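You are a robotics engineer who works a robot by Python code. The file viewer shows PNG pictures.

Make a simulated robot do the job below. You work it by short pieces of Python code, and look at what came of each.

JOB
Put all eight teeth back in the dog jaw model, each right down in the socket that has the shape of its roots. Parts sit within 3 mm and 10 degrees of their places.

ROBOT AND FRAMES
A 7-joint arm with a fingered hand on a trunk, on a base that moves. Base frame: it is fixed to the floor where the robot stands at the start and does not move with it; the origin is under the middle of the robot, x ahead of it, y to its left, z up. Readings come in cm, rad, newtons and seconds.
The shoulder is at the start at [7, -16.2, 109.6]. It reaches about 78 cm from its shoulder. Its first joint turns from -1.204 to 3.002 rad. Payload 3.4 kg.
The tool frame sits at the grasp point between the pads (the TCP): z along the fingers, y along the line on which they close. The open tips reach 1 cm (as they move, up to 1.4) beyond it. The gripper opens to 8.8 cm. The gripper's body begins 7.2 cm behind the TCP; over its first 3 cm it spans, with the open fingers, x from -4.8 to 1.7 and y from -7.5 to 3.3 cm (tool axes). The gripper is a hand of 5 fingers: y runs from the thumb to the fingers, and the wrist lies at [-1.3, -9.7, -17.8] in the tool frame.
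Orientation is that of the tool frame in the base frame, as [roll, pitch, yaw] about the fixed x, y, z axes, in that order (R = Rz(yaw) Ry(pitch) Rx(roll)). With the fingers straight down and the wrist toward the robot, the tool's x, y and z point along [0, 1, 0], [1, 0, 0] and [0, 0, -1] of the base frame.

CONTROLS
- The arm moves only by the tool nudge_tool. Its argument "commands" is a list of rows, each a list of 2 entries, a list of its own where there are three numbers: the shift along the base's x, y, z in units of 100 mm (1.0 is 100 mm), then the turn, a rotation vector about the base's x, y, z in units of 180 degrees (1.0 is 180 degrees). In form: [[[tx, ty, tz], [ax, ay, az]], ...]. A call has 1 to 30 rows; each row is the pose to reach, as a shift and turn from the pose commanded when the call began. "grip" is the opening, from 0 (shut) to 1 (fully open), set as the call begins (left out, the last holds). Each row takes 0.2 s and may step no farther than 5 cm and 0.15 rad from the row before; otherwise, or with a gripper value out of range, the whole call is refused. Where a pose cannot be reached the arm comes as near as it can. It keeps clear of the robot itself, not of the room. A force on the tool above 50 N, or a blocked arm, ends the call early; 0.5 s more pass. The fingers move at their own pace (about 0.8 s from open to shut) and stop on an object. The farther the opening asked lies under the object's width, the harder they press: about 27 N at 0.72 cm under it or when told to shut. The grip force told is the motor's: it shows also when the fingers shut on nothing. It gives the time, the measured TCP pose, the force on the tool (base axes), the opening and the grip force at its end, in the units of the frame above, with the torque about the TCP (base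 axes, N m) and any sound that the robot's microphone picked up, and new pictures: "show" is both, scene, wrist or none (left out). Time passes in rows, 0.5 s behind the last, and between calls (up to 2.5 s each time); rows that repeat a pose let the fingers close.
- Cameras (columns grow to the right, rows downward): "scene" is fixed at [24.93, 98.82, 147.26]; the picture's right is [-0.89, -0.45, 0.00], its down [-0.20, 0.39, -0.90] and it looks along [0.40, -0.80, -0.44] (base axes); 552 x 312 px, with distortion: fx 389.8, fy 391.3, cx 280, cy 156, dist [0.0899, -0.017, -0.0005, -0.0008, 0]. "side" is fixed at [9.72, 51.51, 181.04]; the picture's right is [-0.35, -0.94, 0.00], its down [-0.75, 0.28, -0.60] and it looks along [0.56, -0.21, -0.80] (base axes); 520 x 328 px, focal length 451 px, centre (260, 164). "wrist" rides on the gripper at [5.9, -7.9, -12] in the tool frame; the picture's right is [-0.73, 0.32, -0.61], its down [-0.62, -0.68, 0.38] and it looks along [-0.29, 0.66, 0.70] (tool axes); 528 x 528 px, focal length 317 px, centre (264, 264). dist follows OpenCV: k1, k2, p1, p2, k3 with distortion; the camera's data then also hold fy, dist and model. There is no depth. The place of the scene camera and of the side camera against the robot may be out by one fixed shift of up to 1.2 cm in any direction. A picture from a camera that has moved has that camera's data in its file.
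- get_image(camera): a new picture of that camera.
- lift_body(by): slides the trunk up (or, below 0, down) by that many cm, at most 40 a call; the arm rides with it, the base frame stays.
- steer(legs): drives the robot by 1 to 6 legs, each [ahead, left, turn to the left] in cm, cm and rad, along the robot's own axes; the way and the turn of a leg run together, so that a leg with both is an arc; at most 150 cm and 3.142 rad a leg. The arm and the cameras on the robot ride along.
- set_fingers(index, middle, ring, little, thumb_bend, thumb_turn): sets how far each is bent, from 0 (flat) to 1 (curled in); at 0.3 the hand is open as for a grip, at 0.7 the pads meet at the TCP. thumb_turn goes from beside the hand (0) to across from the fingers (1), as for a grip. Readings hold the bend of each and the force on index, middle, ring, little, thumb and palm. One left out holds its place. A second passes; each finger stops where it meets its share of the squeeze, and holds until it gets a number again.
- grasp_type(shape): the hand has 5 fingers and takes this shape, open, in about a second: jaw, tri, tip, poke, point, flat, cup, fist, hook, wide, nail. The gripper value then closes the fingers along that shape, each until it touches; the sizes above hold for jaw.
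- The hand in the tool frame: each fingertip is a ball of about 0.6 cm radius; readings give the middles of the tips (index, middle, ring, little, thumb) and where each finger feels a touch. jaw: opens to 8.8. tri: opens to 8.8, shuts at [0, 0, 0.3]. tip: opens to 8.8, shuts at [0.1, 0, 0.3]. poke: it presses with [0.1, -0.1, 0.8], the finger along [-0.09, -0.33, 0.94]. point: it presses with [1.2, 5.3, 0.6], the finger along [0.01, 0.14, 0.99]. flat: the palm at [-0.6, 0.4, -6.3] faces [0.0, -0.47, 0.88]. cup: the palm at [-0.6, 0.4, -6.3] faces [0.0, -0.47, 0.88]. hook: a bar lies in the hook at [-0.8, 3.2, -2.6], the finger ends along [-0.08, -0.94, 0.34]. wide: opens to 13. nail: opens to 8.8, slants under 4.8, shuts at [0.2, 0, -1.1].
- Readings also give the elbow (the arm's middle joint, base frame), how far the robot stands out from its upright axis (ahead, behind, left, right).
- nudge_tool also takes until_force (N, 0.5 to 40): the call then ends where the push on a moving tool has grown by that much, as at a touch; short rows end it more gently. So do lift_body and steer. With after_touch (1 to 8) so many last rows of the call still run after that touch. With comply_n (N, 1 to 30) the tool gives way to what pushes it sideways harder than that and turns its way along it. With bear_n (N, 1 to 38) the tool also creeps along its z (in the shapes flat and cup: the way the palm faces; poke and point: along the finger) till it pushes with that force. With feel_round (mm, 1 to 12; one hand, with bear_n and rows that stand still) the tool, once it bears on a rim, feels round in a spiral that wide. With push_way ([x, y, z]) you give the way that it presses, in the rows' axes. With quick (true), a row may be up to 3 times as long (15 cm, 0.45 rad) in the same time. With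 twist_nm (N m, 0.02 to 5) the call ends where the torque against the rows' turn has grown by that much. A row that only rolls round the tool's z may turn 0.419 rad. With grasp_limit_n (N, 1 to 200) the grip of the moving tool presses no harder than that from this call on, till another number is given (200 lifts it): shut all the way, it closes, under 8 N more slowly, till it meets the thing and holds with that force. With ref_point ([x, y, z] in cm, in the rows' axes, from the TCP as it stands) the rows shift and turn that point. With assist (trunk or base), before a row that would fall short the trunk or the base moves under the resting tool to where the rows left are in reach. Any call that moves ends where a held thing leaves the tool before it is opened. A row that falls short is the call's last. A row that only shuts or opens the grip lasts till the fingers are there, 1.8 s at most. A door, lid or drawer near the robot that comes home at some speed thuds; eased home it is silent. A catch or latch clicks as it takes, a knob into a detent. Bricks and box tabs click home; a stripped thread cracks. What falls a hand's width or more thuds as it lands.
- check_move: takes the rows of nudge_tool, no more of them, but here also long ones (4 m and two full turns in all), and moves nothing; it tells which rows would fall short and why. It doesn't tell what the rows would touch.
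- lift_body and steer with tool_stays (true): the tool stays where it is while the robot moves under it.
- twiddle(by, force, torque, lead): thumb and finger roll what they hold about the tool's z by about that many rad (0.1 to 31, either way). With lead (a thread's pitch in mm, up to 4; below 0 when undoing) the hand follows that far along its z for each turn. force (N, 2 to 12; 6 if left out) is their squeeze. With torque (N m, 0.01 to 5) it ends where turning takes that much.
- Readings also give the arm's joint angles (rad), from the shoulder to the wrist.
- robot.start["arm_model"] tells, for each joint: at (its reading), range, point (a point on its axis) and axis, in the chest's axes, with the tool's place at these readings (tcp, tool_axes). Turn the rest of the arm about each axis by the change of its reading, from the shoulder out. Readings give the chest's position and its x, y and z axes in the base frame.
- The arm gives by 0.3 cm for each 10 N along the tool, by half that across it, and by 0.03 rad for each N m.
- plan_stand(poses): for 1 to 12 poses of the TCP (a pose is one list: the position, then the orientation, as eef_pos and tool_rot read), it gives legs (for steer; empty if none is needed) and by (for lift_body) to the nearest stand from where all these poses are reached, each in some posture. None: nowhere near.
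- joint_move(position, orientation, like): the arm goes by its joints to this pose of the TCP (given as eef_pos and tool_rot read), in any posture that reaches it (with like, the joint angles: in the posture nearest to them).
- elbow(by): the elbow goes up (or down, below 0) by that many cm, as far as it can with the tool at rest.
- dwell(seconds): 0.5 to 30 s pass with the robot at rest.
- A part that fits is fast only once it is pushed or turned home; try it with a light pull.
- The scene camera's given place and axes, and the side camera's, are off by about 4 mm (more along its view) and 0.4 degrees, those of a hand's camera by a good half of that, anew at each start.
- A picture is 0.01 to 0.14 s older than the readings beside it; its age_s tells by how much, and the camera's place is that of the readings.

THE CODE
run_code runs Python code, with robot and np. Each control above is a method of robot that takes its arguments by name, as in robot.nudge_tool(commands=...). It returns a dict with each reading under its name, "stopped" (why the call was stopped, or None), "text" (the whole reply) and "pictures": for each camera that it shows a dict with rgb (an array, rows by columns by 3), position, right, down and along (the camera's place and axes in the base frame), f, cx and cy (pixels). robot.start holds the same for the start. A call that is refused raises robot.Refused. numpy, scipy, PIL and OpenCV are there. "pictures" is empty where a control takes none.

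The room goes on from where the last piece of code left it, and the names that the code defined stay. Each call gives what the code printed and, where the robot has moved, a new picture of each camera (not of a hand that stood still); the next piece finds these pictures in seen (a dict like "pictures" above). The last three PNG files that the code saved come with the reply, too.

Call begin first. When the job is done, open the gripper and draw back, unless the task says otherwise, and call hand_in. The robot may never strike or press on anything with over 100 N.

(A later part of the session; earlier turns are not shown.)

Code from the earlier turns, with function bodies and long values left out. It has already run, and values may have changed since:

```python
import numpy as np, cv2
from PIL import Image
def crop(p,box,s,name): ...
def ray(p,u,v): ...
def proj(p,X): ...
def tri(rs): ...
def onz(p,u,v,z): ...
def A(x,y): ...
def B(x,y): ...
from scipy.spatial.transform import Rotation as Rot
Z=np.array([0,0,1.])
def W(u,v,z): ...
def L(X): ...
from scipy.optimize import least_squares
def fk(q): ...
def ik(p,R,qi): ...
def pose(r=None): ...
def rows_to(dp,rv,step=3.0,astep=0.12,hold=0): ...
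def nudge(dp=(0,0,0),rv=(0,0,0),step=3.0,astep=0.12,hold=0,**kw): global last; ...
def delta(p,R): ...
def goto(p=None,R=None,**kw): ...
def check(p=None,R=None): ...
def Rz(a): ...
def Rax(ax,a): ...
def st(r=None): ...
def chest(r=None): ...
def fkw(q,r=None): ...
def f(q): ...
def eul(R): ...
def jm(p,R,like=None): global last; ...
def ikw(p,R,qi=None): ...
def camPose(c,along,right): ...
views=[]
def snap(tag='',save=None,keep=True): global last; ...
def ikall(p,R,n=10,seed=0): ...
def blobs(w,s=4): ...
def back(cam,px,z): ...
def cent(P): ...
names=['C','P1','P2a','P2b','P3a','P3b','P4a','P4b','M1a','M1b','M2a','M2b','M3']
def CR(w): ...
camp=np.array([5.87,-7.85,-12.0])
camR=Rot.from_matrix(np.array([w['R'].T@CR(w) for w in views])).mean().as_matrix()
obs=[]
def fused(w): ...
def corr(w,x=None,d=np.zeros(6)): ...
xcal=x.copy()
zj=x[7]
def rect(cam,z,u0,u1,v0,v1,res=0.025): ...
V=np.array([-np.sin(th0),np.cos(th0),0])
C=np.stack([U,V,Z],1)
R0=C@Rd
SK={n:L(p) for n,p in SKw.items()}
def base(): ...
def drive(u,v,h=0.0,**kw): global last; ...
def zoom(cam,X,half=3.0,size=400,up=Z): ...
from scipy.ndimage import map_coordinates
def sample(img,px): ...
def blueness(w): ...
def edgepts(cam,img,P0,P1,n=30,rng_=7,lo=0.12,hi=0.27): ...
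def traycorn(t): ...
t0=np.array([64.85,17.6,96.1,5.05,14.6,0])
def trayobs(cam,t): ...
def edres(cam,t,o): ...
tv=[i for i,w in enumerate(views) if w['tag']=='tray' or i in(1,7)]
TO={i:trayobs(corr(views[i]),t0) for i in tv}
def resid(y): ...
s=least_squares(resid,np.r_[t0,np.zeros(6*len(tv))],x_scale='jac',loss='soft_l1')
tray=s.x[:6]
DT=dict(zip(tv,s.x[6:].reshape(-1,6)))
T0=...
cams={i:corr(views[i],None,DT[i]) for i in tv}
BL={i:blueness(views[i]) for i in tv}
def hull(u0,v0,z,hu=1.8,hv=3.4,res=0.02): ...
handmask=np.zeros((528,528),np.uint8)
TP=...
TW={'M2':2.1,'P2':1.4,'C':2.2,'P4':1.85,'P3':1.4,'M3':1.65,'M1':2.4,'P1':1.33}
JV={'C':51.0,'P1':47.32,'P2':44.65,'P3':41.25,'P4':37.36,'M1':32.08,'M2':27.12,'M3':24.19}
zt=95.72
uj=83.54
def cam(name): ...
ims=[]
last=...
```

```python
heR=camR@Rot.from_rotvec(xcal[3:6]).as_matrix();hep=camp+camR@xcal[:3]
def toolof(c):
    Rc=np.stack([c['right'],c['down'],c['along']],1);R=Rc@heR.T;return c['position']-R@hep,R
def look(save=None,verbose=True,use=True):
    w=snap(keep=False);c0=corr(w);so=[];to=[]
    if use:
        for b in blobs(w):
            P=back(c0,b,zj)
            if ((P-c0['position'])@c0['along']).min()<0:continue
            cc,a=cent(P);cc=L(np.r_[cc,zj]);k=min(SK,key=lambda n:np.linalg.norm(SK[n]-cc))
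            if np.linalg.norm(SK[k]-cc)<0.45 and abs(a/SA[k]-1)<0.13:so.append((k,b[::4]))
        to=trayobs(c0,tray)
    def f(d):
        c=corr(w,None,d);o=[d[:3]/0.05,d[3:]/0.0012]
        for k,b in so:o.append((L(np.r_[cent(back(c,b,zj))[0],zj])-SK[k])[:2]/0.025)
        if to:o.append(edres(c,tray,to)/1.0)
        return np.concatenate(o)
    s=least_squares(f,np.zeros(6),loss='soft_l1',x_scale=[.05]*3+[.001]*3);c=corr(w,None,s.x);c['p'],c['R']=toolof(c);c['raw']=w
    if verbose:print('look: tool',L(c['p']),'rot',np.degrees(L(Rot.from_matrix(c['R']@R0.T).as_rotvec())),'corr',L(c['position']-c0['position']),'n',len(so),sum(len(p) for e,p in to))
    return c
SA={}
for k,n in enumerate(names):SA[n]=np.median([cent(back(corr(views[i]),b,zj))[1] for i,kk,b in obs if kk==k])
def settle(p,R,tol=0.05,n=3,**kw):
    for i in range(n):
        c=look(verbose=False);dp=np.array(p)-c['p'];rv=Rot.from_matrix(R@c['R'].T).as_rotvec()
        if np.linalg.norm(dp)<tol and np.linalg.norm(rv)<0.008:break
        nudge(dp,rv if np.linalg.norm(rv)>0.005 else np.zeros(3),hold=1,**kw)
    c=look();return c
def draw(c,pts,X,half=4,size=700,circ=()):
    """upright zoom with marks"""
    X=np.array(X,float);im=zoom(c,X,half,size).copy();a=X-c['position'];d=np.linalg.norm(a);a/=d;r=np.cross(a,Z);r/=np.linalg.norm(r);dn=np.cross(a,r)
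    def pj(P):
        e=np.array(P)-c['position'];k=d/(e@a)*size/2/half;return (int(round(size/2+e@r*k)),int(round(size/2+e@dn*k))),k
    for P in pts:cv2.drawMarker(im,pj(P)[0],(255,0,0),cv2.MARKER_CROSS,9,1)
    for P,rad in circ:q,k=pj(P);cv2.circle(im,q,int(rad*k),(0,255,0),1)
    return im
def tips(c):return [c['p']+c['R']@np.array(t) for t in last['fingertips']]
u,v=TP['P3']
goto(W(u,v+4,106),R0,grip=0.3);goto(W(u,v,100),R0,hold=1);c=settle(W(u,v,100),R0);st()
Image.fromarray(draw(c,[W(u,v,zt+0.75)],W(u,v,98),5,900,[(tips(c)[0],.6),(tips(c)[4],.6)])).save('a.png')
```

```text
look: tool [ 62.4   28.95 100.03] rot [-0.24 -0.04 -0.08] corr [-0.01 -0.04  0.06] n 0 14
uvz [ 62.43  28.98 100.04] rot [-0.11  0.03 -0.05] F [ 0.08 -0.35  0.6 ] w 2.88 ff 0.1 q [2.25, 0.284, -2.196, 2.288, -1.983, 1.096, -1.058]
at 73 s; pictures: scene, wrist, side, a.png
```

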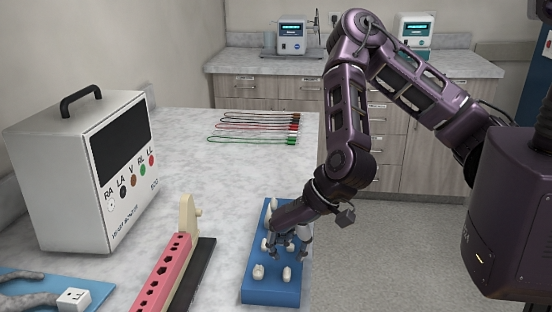

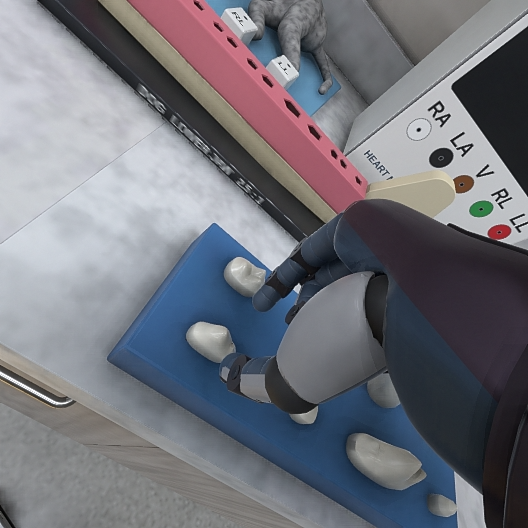

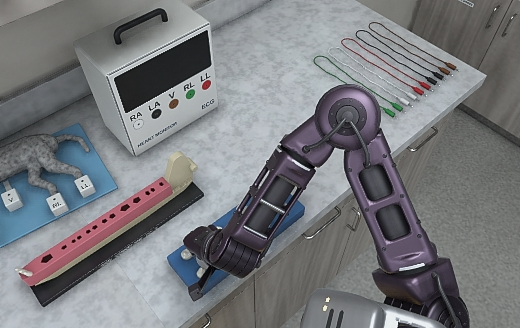

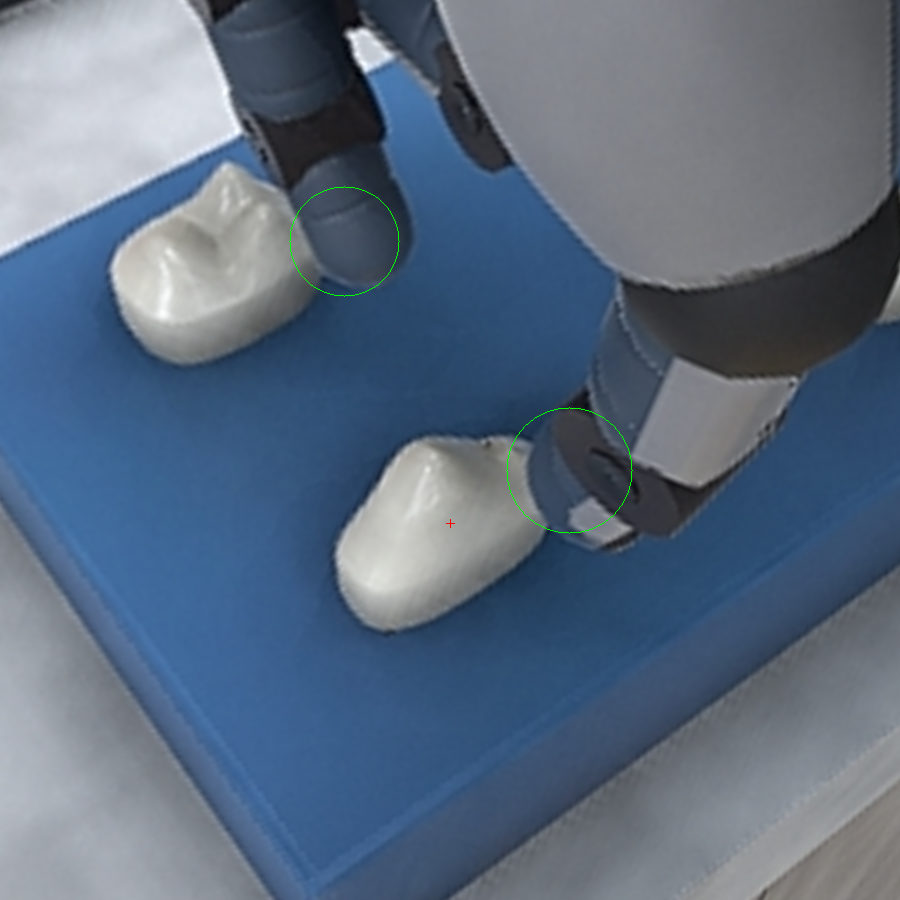

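```python
print(last['fingertips'],last['width'])
FT=[]
for k in range(6):
    nudge(grip=0.4);nudge(grip=0.3,hold=2);FT.append(last['fingertips']);print(last['width'],last['fingertips'][0],last['fingertips'][4])
FT=np.mean(FT,0);print(FT)
c=look();raw=c['raw']
im=cv2.resize(raw['rgb'][270:400,200:330],None,fx=8,fy=8,interpolation=cv2.INTER_CUBIC)
for Rr,pp,col in[(heR,hep,(0,255,0)),(camR,camp,(255,0,0))]:
    for t in (FT[0],FT[4]):
        x=Rr.T@(t-pp);px=263.5+317.2*x[:2]/x[2];print(px)
        cv2.circle(im,tuple(int(round(a)) for a in (px-[200,270]+.5)*8-.5),int(0.6*317.2/x[2]*8),col,1)
Image.fromarray(im).save('a.png')
```

```text
[[-0.03, 1.95, 0.33], [-0.63, -0.3, -3.9], [-2.15, -0.61, -4.61], [-3.17, -0.73, -5.18], [0.02, -1.91, 0.1]] 2.88
2.57 [0.0, 1.92, 0.35] [0.02, -1.86, 0.22]
2.3 [0.04, 1.88, 0.46] [0.01, -1.91, 0.28]
2.57 [0.03, 1.83, 0.27] [0.07, -2.03, 0.2]
2.69 [0.02, 1.97, 0.3] [0.02, -1.94, 0.3]
2.52 [0.01, 1.92, 0.28] [-0.06, -1.87, 0.23]
2.64 [0.04, 1.91, 0.3] [0.08, -1.95, 0.32]
[[ 0.02  1.91  0.33]
 [-0.68 -0.3  -3.95]
 [-2.12 -0.6  -4.66]
 [-3.12 -0.73 -5.2 ]
 [ 0.02 -1.93  0.26]]
look: tool [ 62.4   28.95 100.03] rot [-0.23 -0.04 -0.08] corr [-0.01 -0.04  0.06] n 0 14
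[258.82 298.11]
[230.89 362.86]
[261.83 296.42]
[234.65 360.45]
at 84 s; pictures: scene, wrist, side, a.png
```

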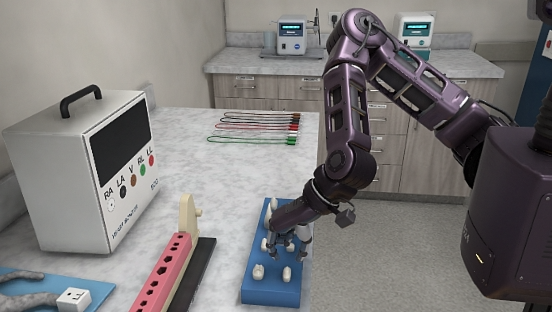

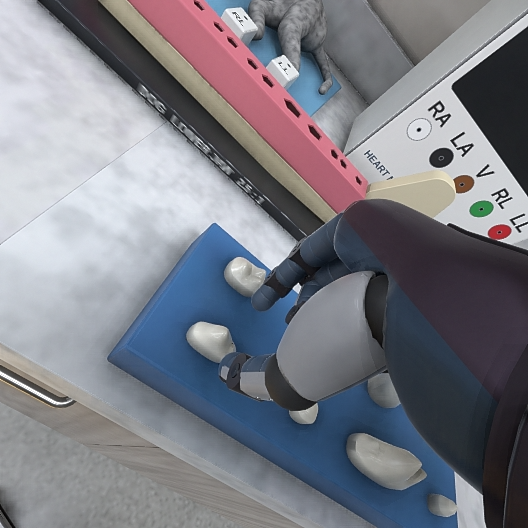

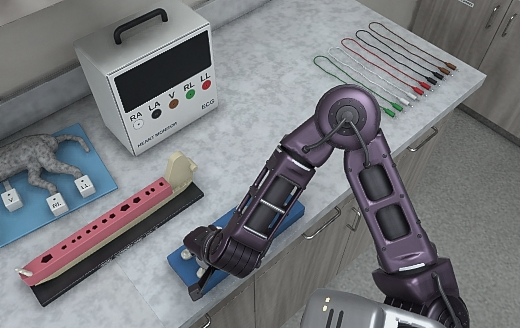

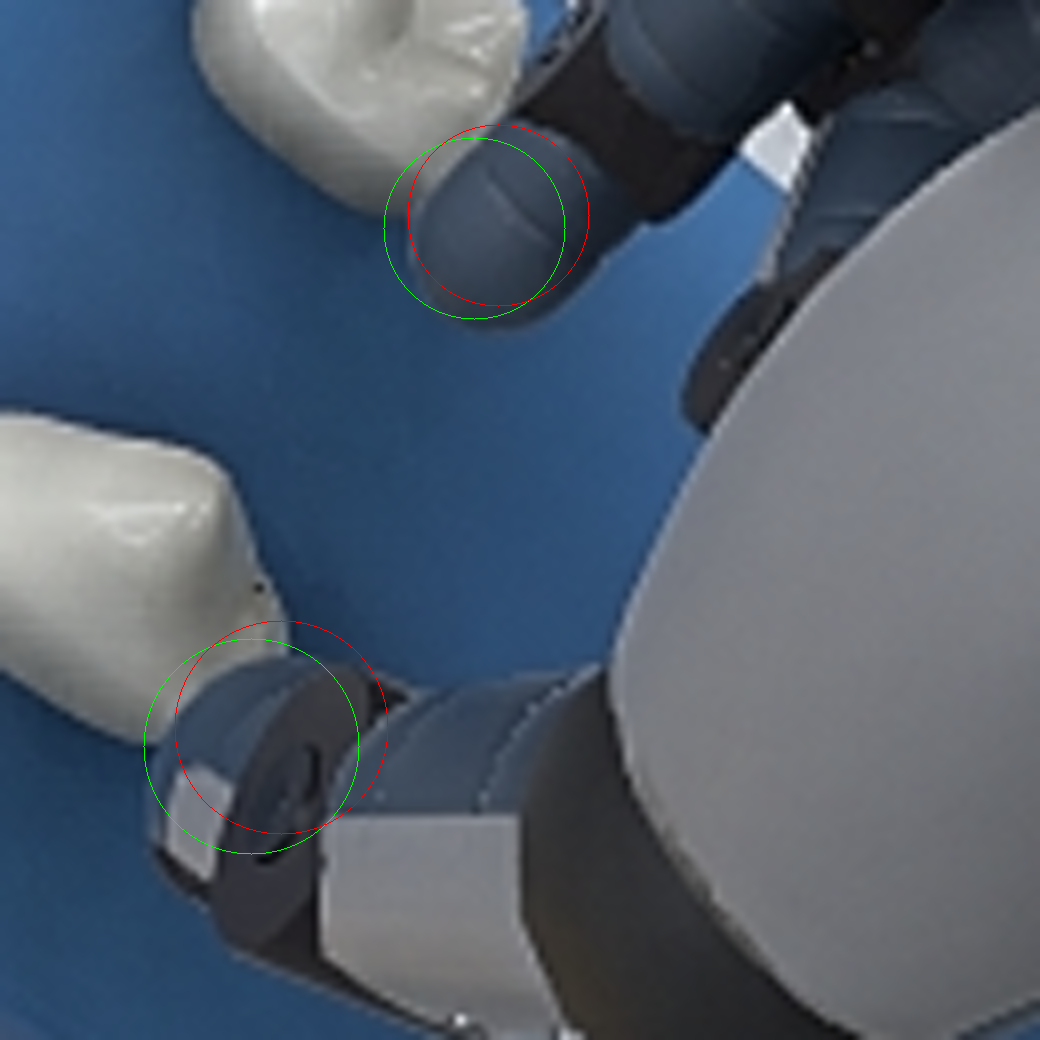

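```python
PC=np.array([-0.12,0,0.27])
u,v=TP['P3']
nudge(W(0,0.12,-2.9),step=1,until_force=4);st()
nudge(W(0,0,-0.9),step=0.1,until_force=2);st();print(last['finger forces'])
c=look()
Image.fromarray(draw(c,[W(u,v,zt+0.75)],W(u,v,97),3.5,700)).save('a.png')
```

```text
uvz [62.42 29.03 97.04] rot [-0.11  0.03 -0.05] F [ 0.55 -0.53  0.7 ] w 2.65 ff 0.0 q [2.164, 0.258, -2.227, 2.288, -2.089, 1.121, -0.983]
STOP: stopped in row 8: the force on the tool changed by as much as was asked; the commanded pose now lies on the row's line, as far along as the tool got
uvz [62.39 29.17 96.65] rot [-0.11  0.03 -0.05] F [1.42 0.64 1.3 ] w 2.72 ff 0.1 q [2.15, 0.255, -2.231, 2.286, -2.105, 1.124, -0.974]
[0.7, 0.0, 0.0, 0.0, 0.2, 0.0]
look: tool [62.43 29.16 96.62] rot [-0.17  0.   -0.06] corr [0. 0. 0.] n 0 0
at 88 s; pictures: scene, wrist, side, a.png
```

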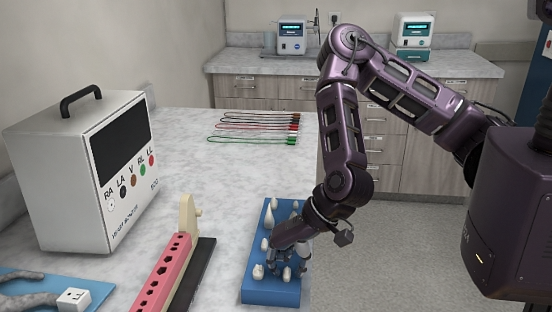

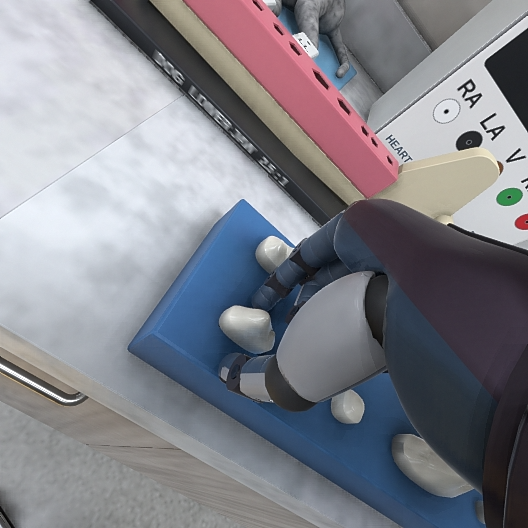

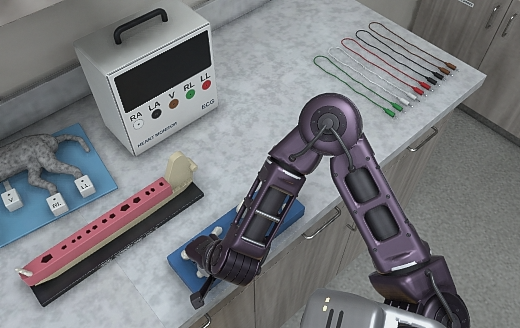

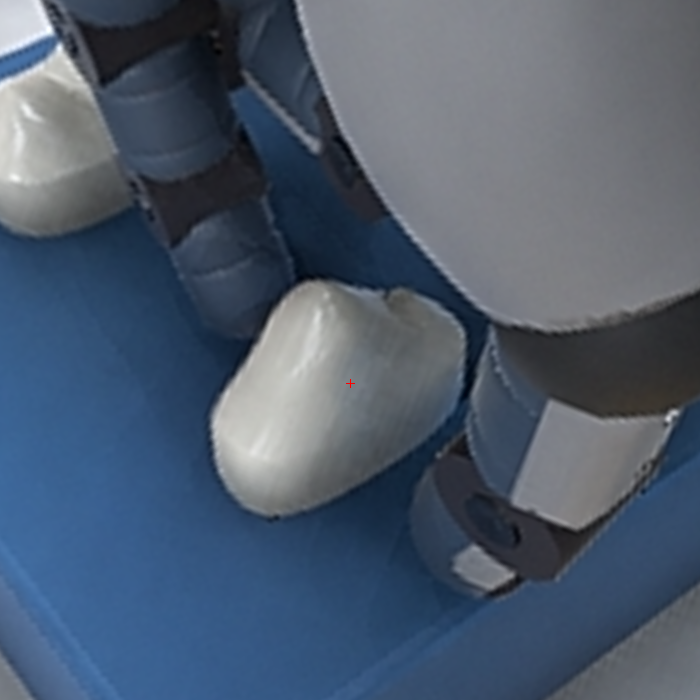

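```python
nudge(W(0,-0.08,0.13),hold=1)
g0=look()
nudge(grip=0,grasp_limit_n=10,hold=5);st();print(last['finger forces'],last['fingertips'][0],last['fingertips'][4])
g1=look();ims=[zoom(g1,g1['p']-[0,0,1],3.5,500)]
for k in range(2):
    nudge([0,0,1.0 if k==0 else 3.5],step=0.4,until_force=8);st();print(last['finger forces'])
    c=look();ims.append(zoom(c,c['p']-[0,0,1],3.5,500))
Image.fromarray(np.hstack(ims)).save('a.png')
Image.fromarray(zoom(cam('scene'),c['p']-[0,0,1],6,600)).save('b.png')
```

```text
look: tool [62.28 29.04 96.68] rot [-0.18  0.06 -0.08] corr [0. 0. 0.] n 0 0
uvz [62.4  29.03 96.85] rot [-0.17 -0.03 -0.17] F [ 2.43 -0.92  0.2 ] w 0.75 ff 9.8 q [2.155, 0.258, -2.231, 2.29, -2.101, 1.126, -0.976]
[10.2, 0.0, 0.0, 0.0, 7.9, 0.0] [0.23, 0.96, 0.35] [0.07, -1.04, 0.2]
look: tool [62.45 29.03 96.79] rot [-0.24 -0.03 -0.13] corr [0. 0. 0.] n 0 0
uvz [62.37 29.03 97.77] rot [-0.17  0.03  0.01] F [ 0.68  0.39 -0.5 ] w 0.76 ff 10.1 q [2.18, 0.269, -2.217, 2.29, -2.068, 1.121, -1.002]
[9.8, 0.0, 0.0, 0.0, 8.5, 0.1]
look: tool [62.46 29.03 97.66] rot [-0.17 -0.01 -0.07] corr [0. 0. 0.] n 0 0
uvz [ 62.33  28.98 101.27] rot [-0.17  0.03  0.01] F [0.66 0.61 0.3 ] w 0.75 ff 10.3 q [2.269, 0.304, -2.164, 2.283, -1.936, 1.108, -1.1]
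[9.4, 0.0, 0.1, 0.1, 9.4, 0.0]
look: tool [ 62.38  28.91 101.27] rot [-0.23 -0.04 -0.07] corr [ 0.02 -0.05  0.07] n 0 20
at 95 s; pictures: scene, wrist, side, a.png, b.png
```

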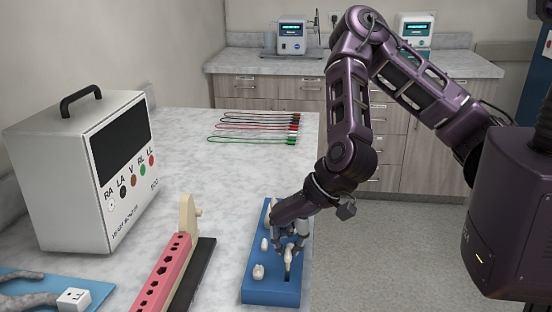

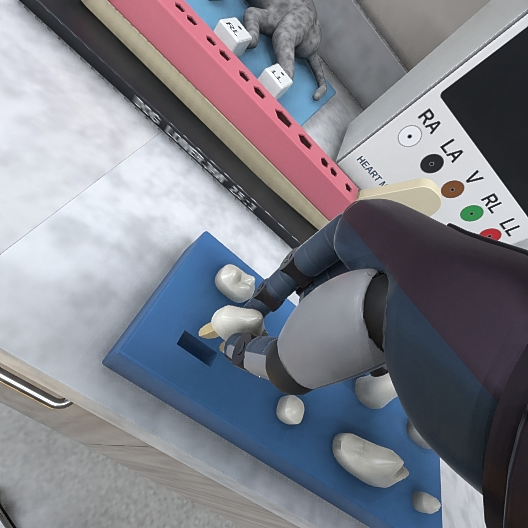

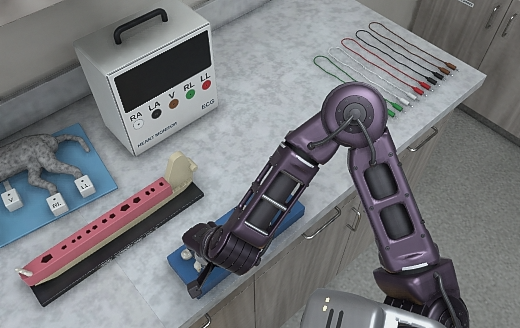

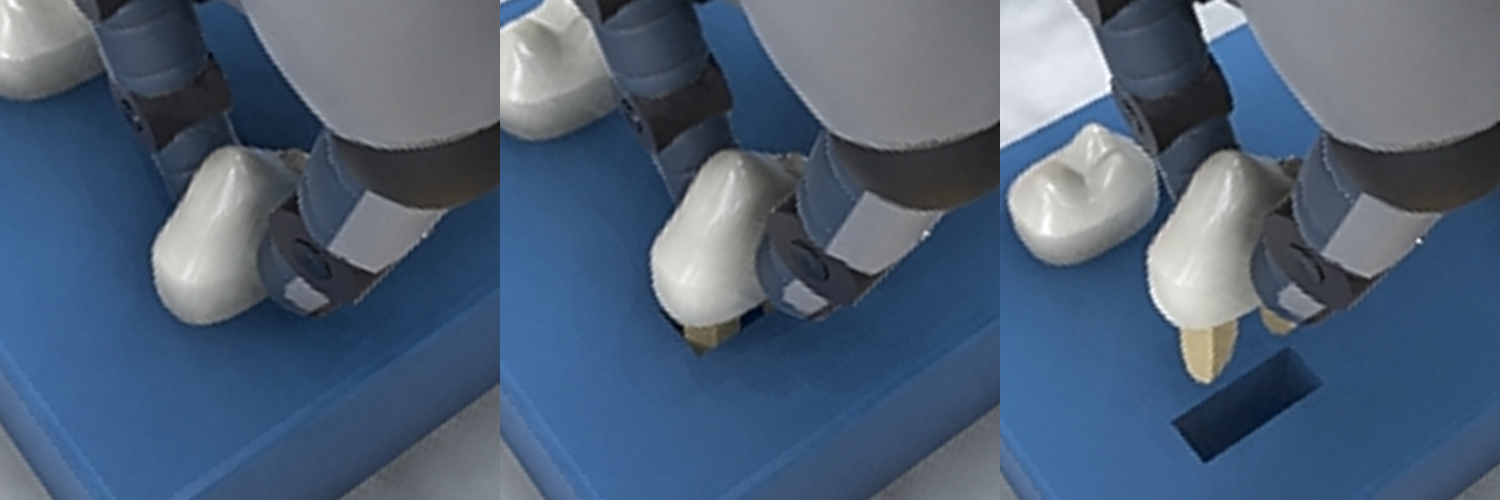

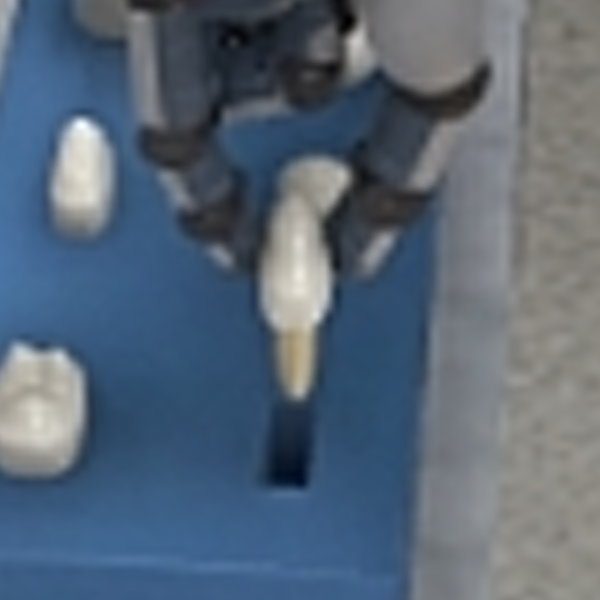

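```python
gP3=g1
goto(W(62,32,112),R0);goto(W(57,50,124),Rz(0.5)@R0)
Rv=Rz(1.3)@Rax(V,-0.3)@R0
for p in [W(57,54,128),W(57,52,126)]:
    c=check(p,Rv);print(c[:200])
    if c.startswith('every'):goto(p,Rv,hold=1);break
st();c=look(use=False);s1=cam('scene');s2=cam('side')
Image.fromarray(np.hstack([zoom(s1,c['p']-[0,0,1],3,600),zoom(c,c['p']+c['R'][:,2]*1.5,2,600,up=-c['R'][:,2])])).save('a.png')
```

```text
every row is in reach
fingertips at the last pose, as now bent (base frame): [[34.2, 71.6, 127.9], [35.3, 69.0, 132.7], [36.8, 68.8, 133.2], [37.8, 68.7, 133.6], [34.4, 69.7, 127.6]]
uvz [ 57.28  53.98 128.12] rot [ 11.24 -14.91  73.79] F [-0.64 -0.29 -0.2 ] w 0.7 ff 10.2 q [2.182, 0.045, -1.353, 1.491, -1.258, 0.913, -2.787]
look: tool [ 57.24  53.89 128.13] rot [ 11.28 -14.88  73.78] corr [0. 0. 0.] n 0 0
at 100 s; pictures: scene, wrist, side, a.png
```

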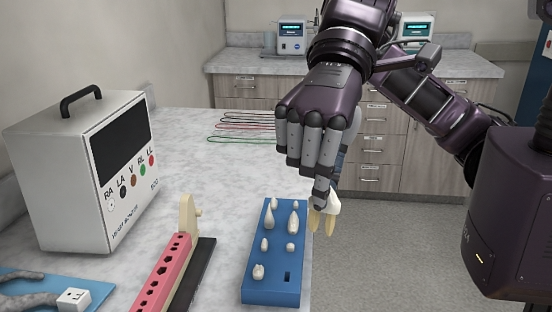

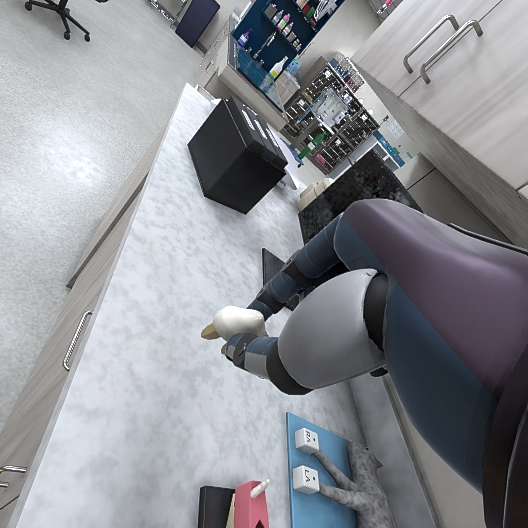

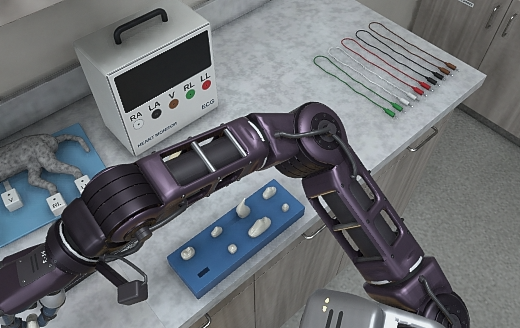

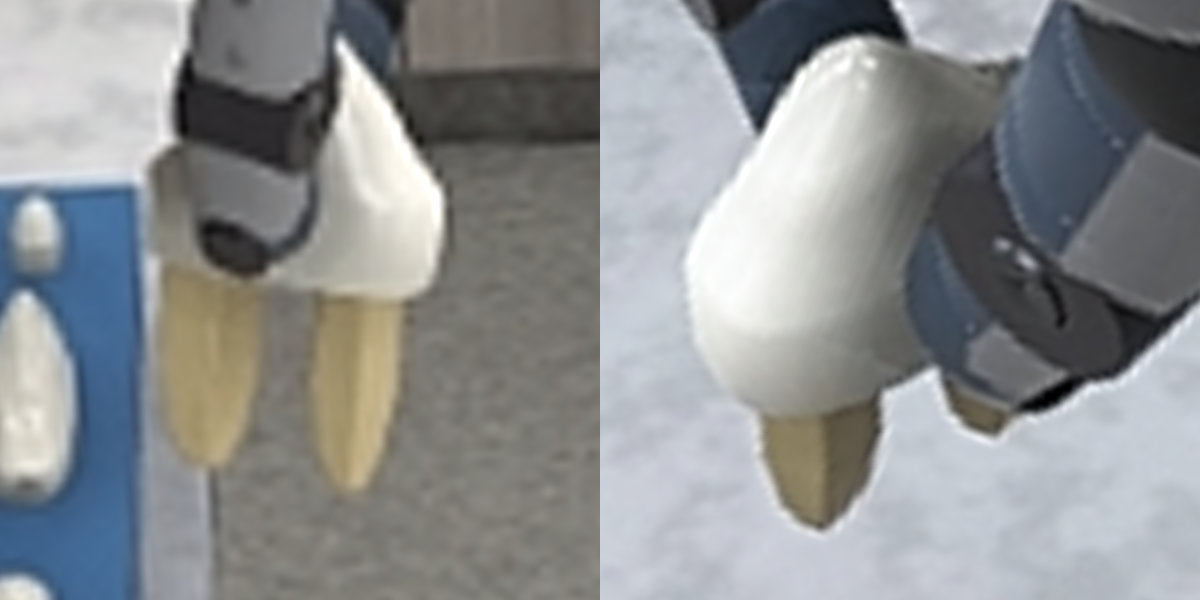

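```python
def zray(c,X,half,size,px,up=Z):
    X=np.array(X,float);a=X-c['position'];d=np.linalg.norm(a);a/=d;r=np.cross(a,up);r/=np.linalg.norm(r);dn=np.cross(a,r)
    P=X+r*(px[0]/(size-1)*2-1)*half+dn*(px[1]/(size-1)*2-1)*half;e=P-c['position'];return np.array(c['position']),e/np.linalg.norm(e)
for a,b in[((350,490),(220,528)),((210,465),(390,434))]:
    r1=zray(s1,c['p']-[0,0,1],3,600,a);r2=zray(c,c['p']+c['R'][:,2]*1.5,2,600,b,up=-c['R'][:,2])
    X,e=tri([r1,r2]);print(c['R'].T@(X-c['p']),e)
    o=c['R'].T@(r2[0]-c['p']);d=c['R'].T@r2[1]
    for y in(-0.15,-0.03,0.1):print('   wrist ray',o+d*(y-o[1])/d[1])
goto(W(62,42,118),Rz(0.3)@R0);goto(W(75,41,109),R0)
p=W(uj,JV['P3']+0.1,zj+1.07+3.2);print(check(p,R0)[:150]);goto(p,R0,hold=1);c=settle(p,R0);st()
Image.fromarray(draw(c,[C@SK['P3a'],C@SK['P3b']],c['p']-[0,0,2.5],3,800)).save('a.png')
```

```text
[ 0.81 -0.37  2.96] [0.16, 0.16]
   wrist ray [ 0.82 -0.15  3.48]
   wrist ray [ 0.75 -0.03  3.73]
   wrist ray [0.66 0.1  3.99]
[-0.65 -0.44  2.97] [0.2, 0.2]
   wrist ray [-0.73 -0.15  3.68]
   wrist ray [-0.83 -0.03  3.93]
   wrist ray [-0.94  0.1   4.21]
every row is in reach
fingertips at the last pose, as now bent (base frame): [[64.5, 68.6, 103.0], [63.8, 67.5, 108.3], [64.1, 66.0, 108.9], [64.3, 65
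look: tool [ 83.52  41.36 103.52] rot [-0.19  0.12 -0.07] corr [-0.03 -0.   -0.03] n 7 0
uvz [ 83.57  41.38 103.61] rot [-0.23  0.15  0.01] F [-1.17  0.87  0.3 ] w 0.7 ff 9.7 q [1.759, -0.117, -1.737, 0.913, -1.881, 1.216, -2.026]
at 108 s; pictures: scene, wrist, side, a.png
```

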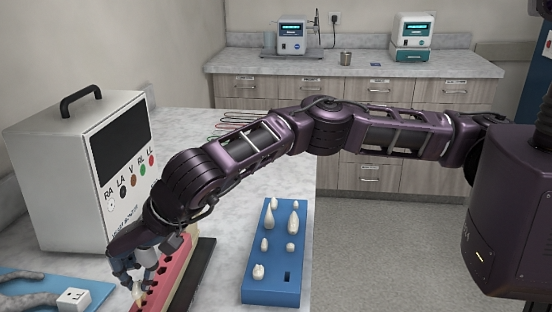

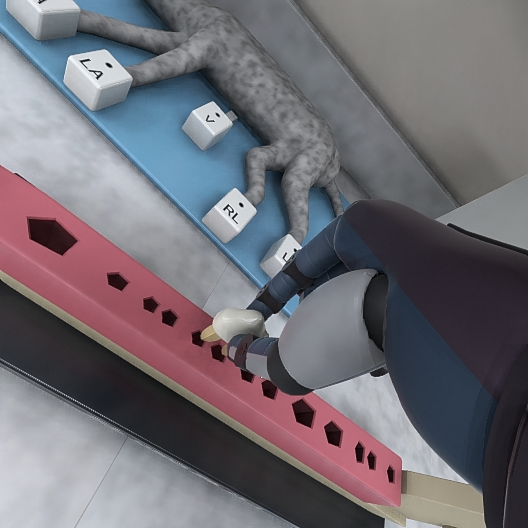

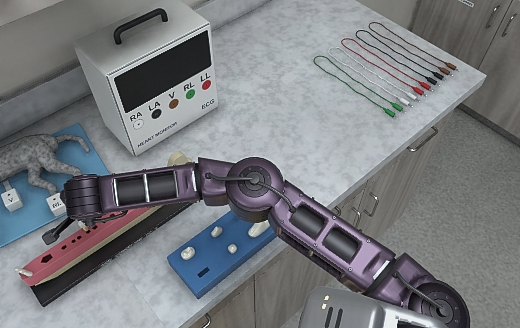

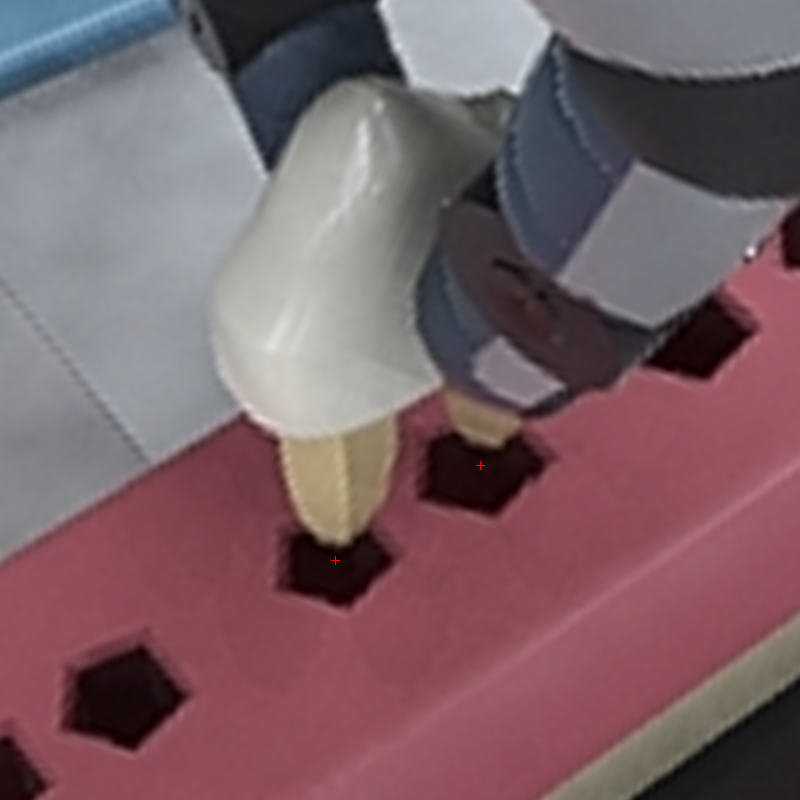

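```python
nudge(W(0.1,-0.12,-1.1),step=0.25,until_force=3);st();c=look()
ims=[draw(c,[C@SK['P3a'],C@SK['P3b']],c['p']-[0,0,2],2.5,700)]
nudge(W(0,0,-0.8),step=0.2,until_force=3);st();c=look()
ims+=[draw(c,[C@SK['P3a'],C@SK['P3b']],c['p']-[0,0,2],2.5,700)]
Image.fromarray(np.hstack(ims)).save('a.png')
```

```text
uvz [ 83.66  41.17 102.51] rot [-0.23  0.15  0.01] F [-0.47  0.18  0.  ] w 0.69 ff 9.6 q [1.744, -0.108, -1.749, 0.93, -1.895, 1.203, -2.009]
look: tool [ 83.56  41.15 102.42] rot [-0.17  0.14 -0.06] corr [-0.1  -0.07 -0.06] n 8 0
uvz [ 83.64  41.13 101.72] rot [-0.23  0.03  0.01] F [-0.52 -0.23  0.4 ] w 0.69 ff 9.9 q [1.731, -0.108, -1.756, 0.93, -1.904, 1.192, -2.002]
look: tool [ 83.63  41.15 101.73] rot [-0.13  0.05 -0.05] corr [ 0.01 -0.04 -0.02] n 9 0
at 111 s; pictures: scene, wrist, side, a.png
```

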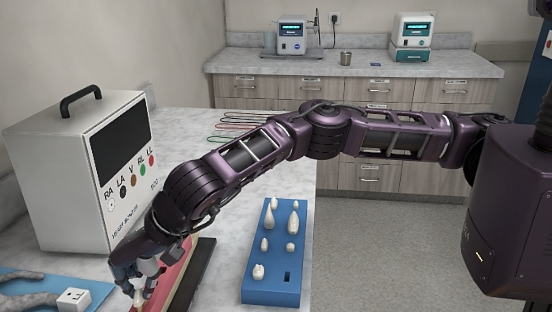

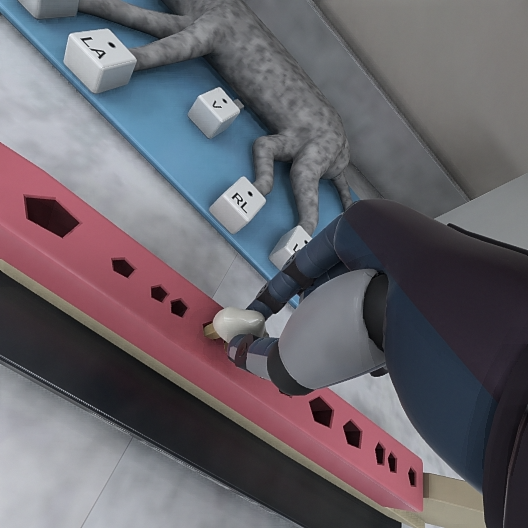

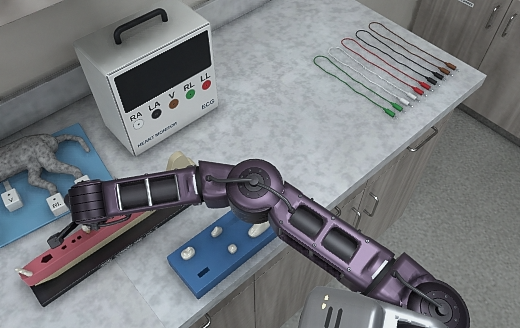

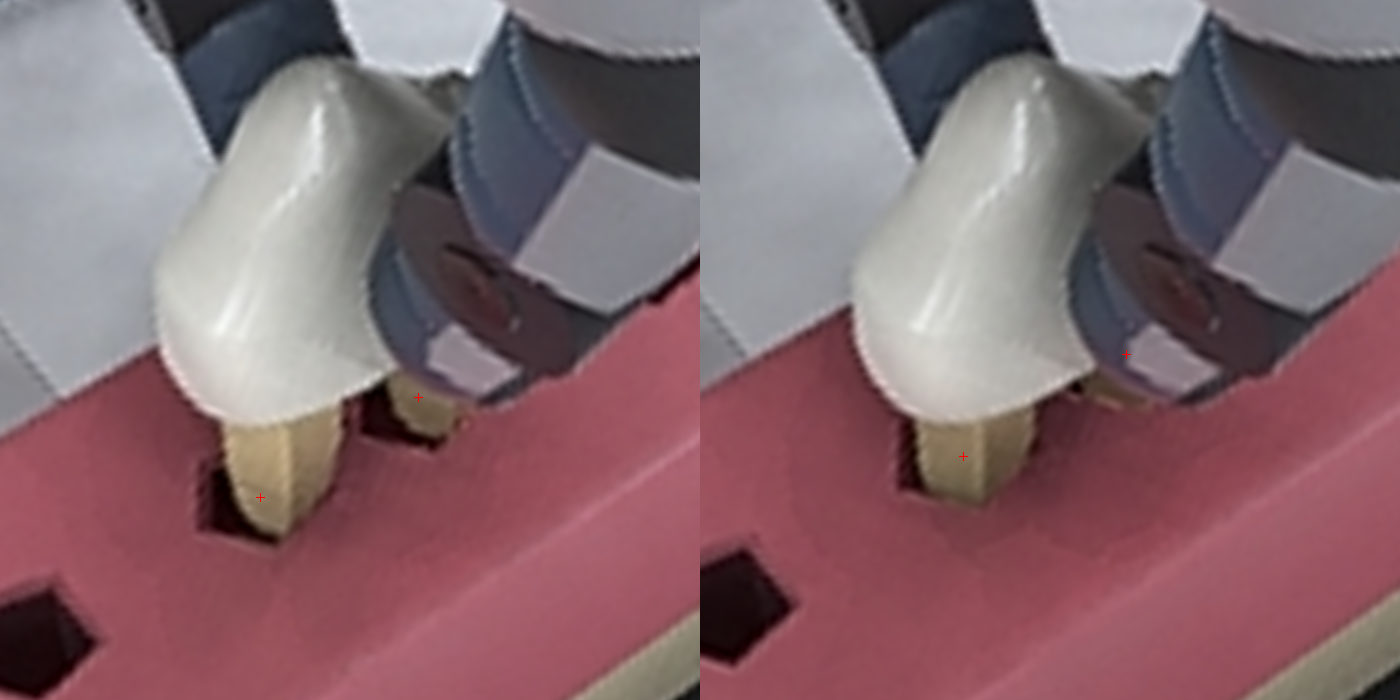

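```python
nudge(W(0,0.07,0))
nudge(W(0,0,-1.2),step=0.2,until_force=4);st();c=look();print(last['finger forces'])
ims=[draw(c,[],c['p']-[0,0,1],2.5,700)]
if not last['stopped']:
    nudge(W(0,0,-0.6),step=0.1,until_force=6);st();print(last['finger forces'],last['text'][-300:]);c=look()
    ims+=[draw(c,[],c['p']-[0,0,1],2.5,700)]
Image.fromarray(np.hstack(ims)).save('a.png')
```

```text
uvz [ 83.64  41.27 100.53] rot [-0.23  0.03  0.01] F [0.96 0.28 0.1 ] w 0.69 ff 10.5 q [1.676, -0.108, -1.716, 0.932, -1.979, 1.199, -1.995]
look: tool [ 83.66  41.24 100.46] rot [-0.18  0.05 -0.06] corr [-0.01 -0.02 -0.01] n 9 0
[9.9, 0.1, 0.0, 0.0, 8.7, 0.0]
STOP: stopped in row 6: the force on the tool changed by as much as was asked; the commanded pose now lies on the row's line, as far along as the tool got
uvz [ 83.74  41.21 100.35] rot [-0.17  0.03  0.01] F [1.19 0.62 2.1 ] w 0.7 ff 9.9 q [1.672, -0.106, -1.717, 0.932, -1.979, 1.196, -1.995]
[10.2, 0.0, 0.0, 0.0, 9.5, 0.0] 1, 26.1, 26.1]
chest position: [8.8, 35.09, 116.7]
chest axes: [[0.9392, 0.3434, -0.001], [-0.3434, 0.9392, 0.0003], [0.001, 0.0, 1.0]]
stops so far: 1
stopped in row 6: the force on the tool changed by as much as was asked; the commanded pose now lies on the row's line, as far along as the tool got
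look: tool [ 83.65  41.22 100.34] rot [-0.13  0.05 -0.03] corr [-0.04 -0.01 -0.01] n 9 0
at 115 s; pictures: scene, wrist, side, a.png
```

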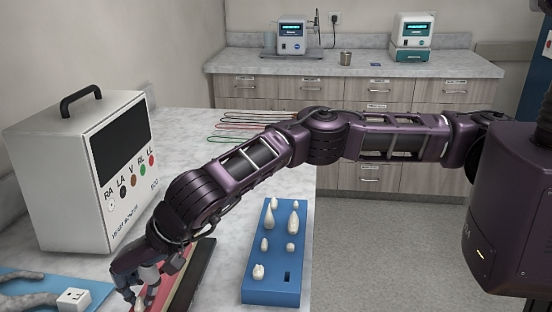

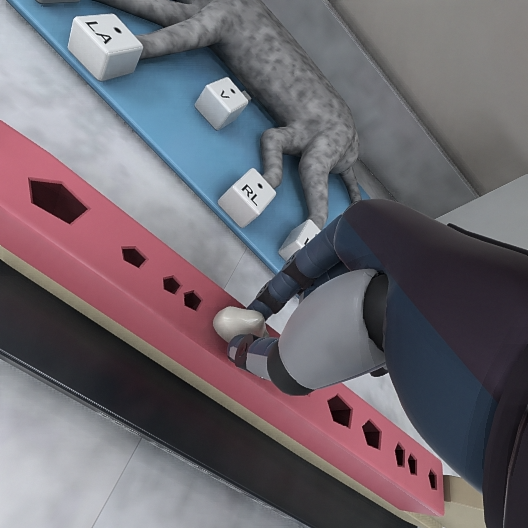

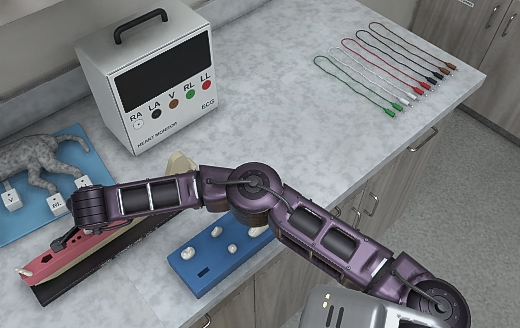

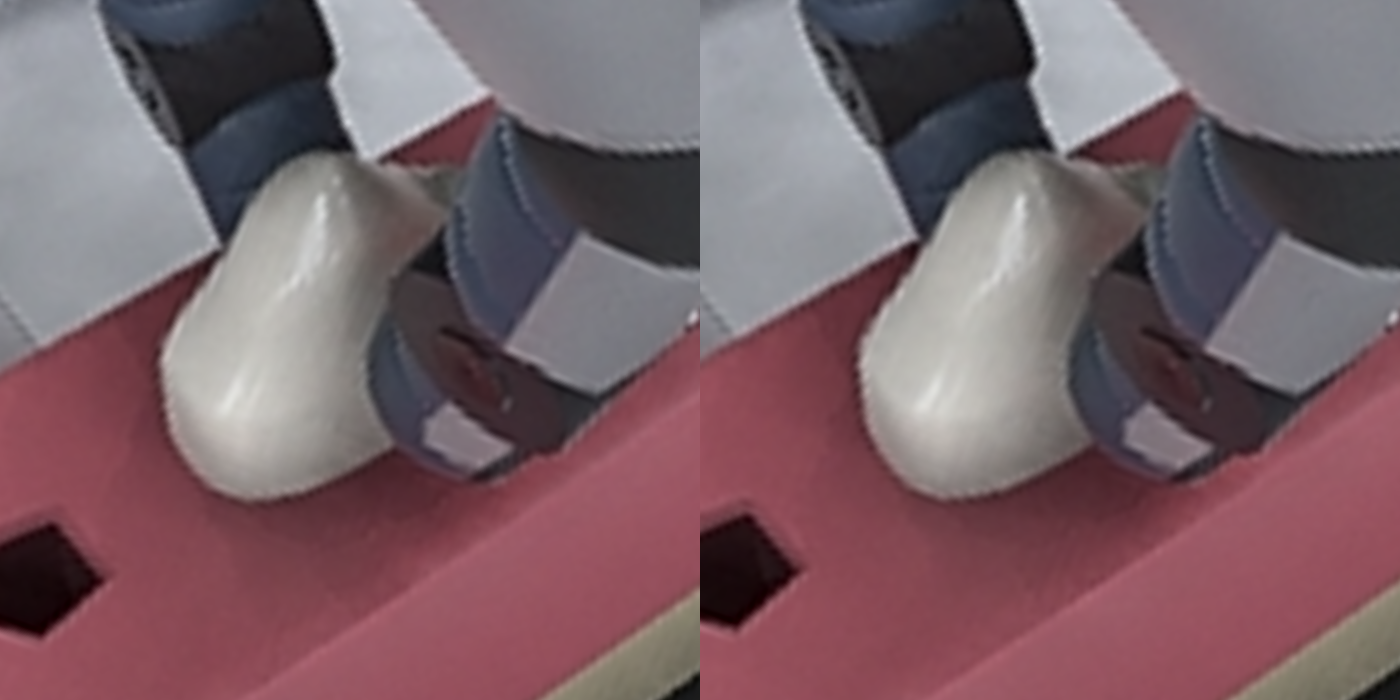

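```python
nudge(grip=0.28,hold=4);st()
nudge(W(0,0,5),step=1.0);nudge(W(-4,-3,0),hold=1);c=look()
Image.fromarray(zoom(c,W(uj,41.25,100),4,800)).save('a.png')
for n in('P4','C','P1','M3'):
    print(n,*ikw(W(*TP[n],96.8),R0),*ikw(W(uj,JV[n],100.3),R0))
```

```text
uvz [ 83.59  41.12 100.4 ] rot [-0.23  0.15  0.01] F [0.29 0.21 0.5 ] w 2.76 ff 0.2 q [1.672, -0.105, -1.717, 0.934, -1.981, 1.196, -1.993]
look: tool [ 79.7   38.14 105.22] rot [-0.15  0.04 -0.09] corr [ 0.02 -0.05 -0.04] n 6 0
P4 [ 1.71  1.21 -1.82  2.18 -2.18  1.11 -2.01] 0.002007862334114431 [ 1.81  0.   -1.96  1.11 -1.8   1.05 -1.9 ] 0.0012305330118075567
C [ 1.87  0.94 -2.03  2.23 -2.23  1.15 -1.67] 0.002683177930977635 [ 1.59 -0.4  -1.57  0.57 -2.11  1.19 -2.08] 2.143809777278778
P1 [ 1.65  1.33 -1.76  2.38 -2.23  1.19 -1.95] 0.003989562745058002 [ 1.67 -0.39 -1.81  0.51 -1.82  1.12 -2.13] 0.01229606379209626
M3 [ 2.07  0.6  -2.25  2.41 -2.26  1.19 -1.17] 0.004639516333806377 [ 1.84  0.38 -1.97  1.4  -1.88  0.99 -1.97] 0.0005704138281277259
at 120 s; pictures: scene, wrist, side, a.png
```

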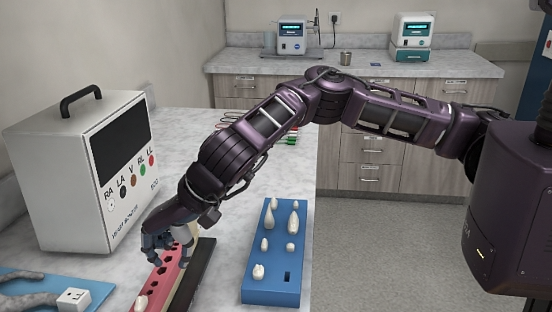

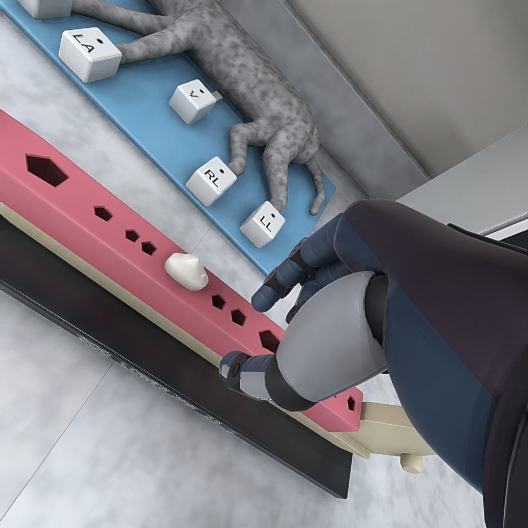

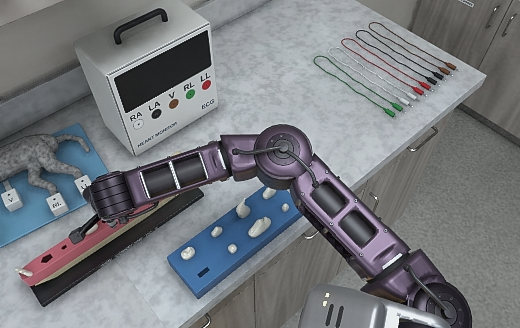

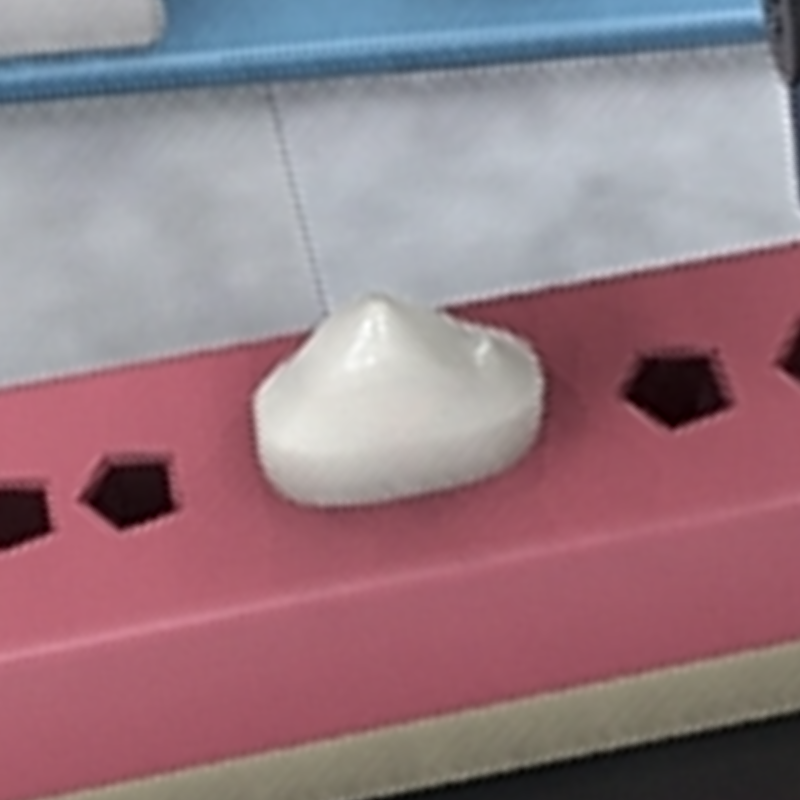

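```python
def safe(p,R,**kw):
    c=check(p,R)
    if not c.startswith('every'):raise Exception(c)
    return goto(p,R,**kw)
def approach(n,R,hb=0.75,dv=0.0,du=0.0,margin=1.1,above=4.0):
    u,v=TP[n];pg=W(u+du,v+dv,zt+hb)-R@PC
    safe(pg+[0,0,above],R,grip=(TW[n]+margin)/8.8,hold=1);settle(pg+[0,0,above],R,n=2)
    nudge([0,0,-above+0.4],step=0.6,until_force=3)
    if last['stopped']:st();print(last['finger forces']);return look()
    c=settle(pg,R,n=2,until_force=3,step=0.2);st();print(last['finger forces']);return c
def grab(n,force=10,lift=4.5):
    global G
    nudge(grip=0,grasp_limit_n=force,hold=5);st();print(last['finger forces'],last['fingertips'][0],last['fingertips'][4])
    G=look();print('tooth base in tool',G['R'].T@(W(*TP[n],zt)-G['p']))
    ims=[zoom(G,G['p']-[0,0,1],3,500)]
    for dz in(1.0,lift-1):
        nudge([0,0,dz],step=0.4,until_force=8);st()
        c=look();ims.append(zoom(c,c['p']-[0,0,1],3,500))
        if last['stopped']:break
    print(last['finger forces']);Image.fromarray(np.hstack(ims)).save('a.png');return c
PC=np.array([-0.05,0,0.27])
safe(W(72,30,110),R0);safe(W(67.6,6.5,108),R0)
c=approach('P4',R0);Image.fromarray(draw(c,[W(*TP['P4'],zt+.75)],c['p'],3.5,700)).save('a.png')
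```

```text
look: tool [ 67.64   6.37 100.62] rot [-0.   -0.11 -0.05] corr [ 0.02 -0.05 -0.02] n 0 43
look: tool [67.6   6.45 96.76] rot [ 0.03 -0.08 -0.02] corr [-0.04 -0.03  0.01] n 0 34
uvz [67.69  6.49 96.81] rot [ 0.   -0.09  0.01] F [ 0.27 -0.42  0.2 ] w 3.09 ff 0.3 q [1.983, 1.154, -2.145, 2.183, -2.175, 1.014, -1.915]
[0.1, 0.0, 0.0, 0.0, 0.0, 0.0]
at 130 s; pictures: scene, wrist, side, a.png
```

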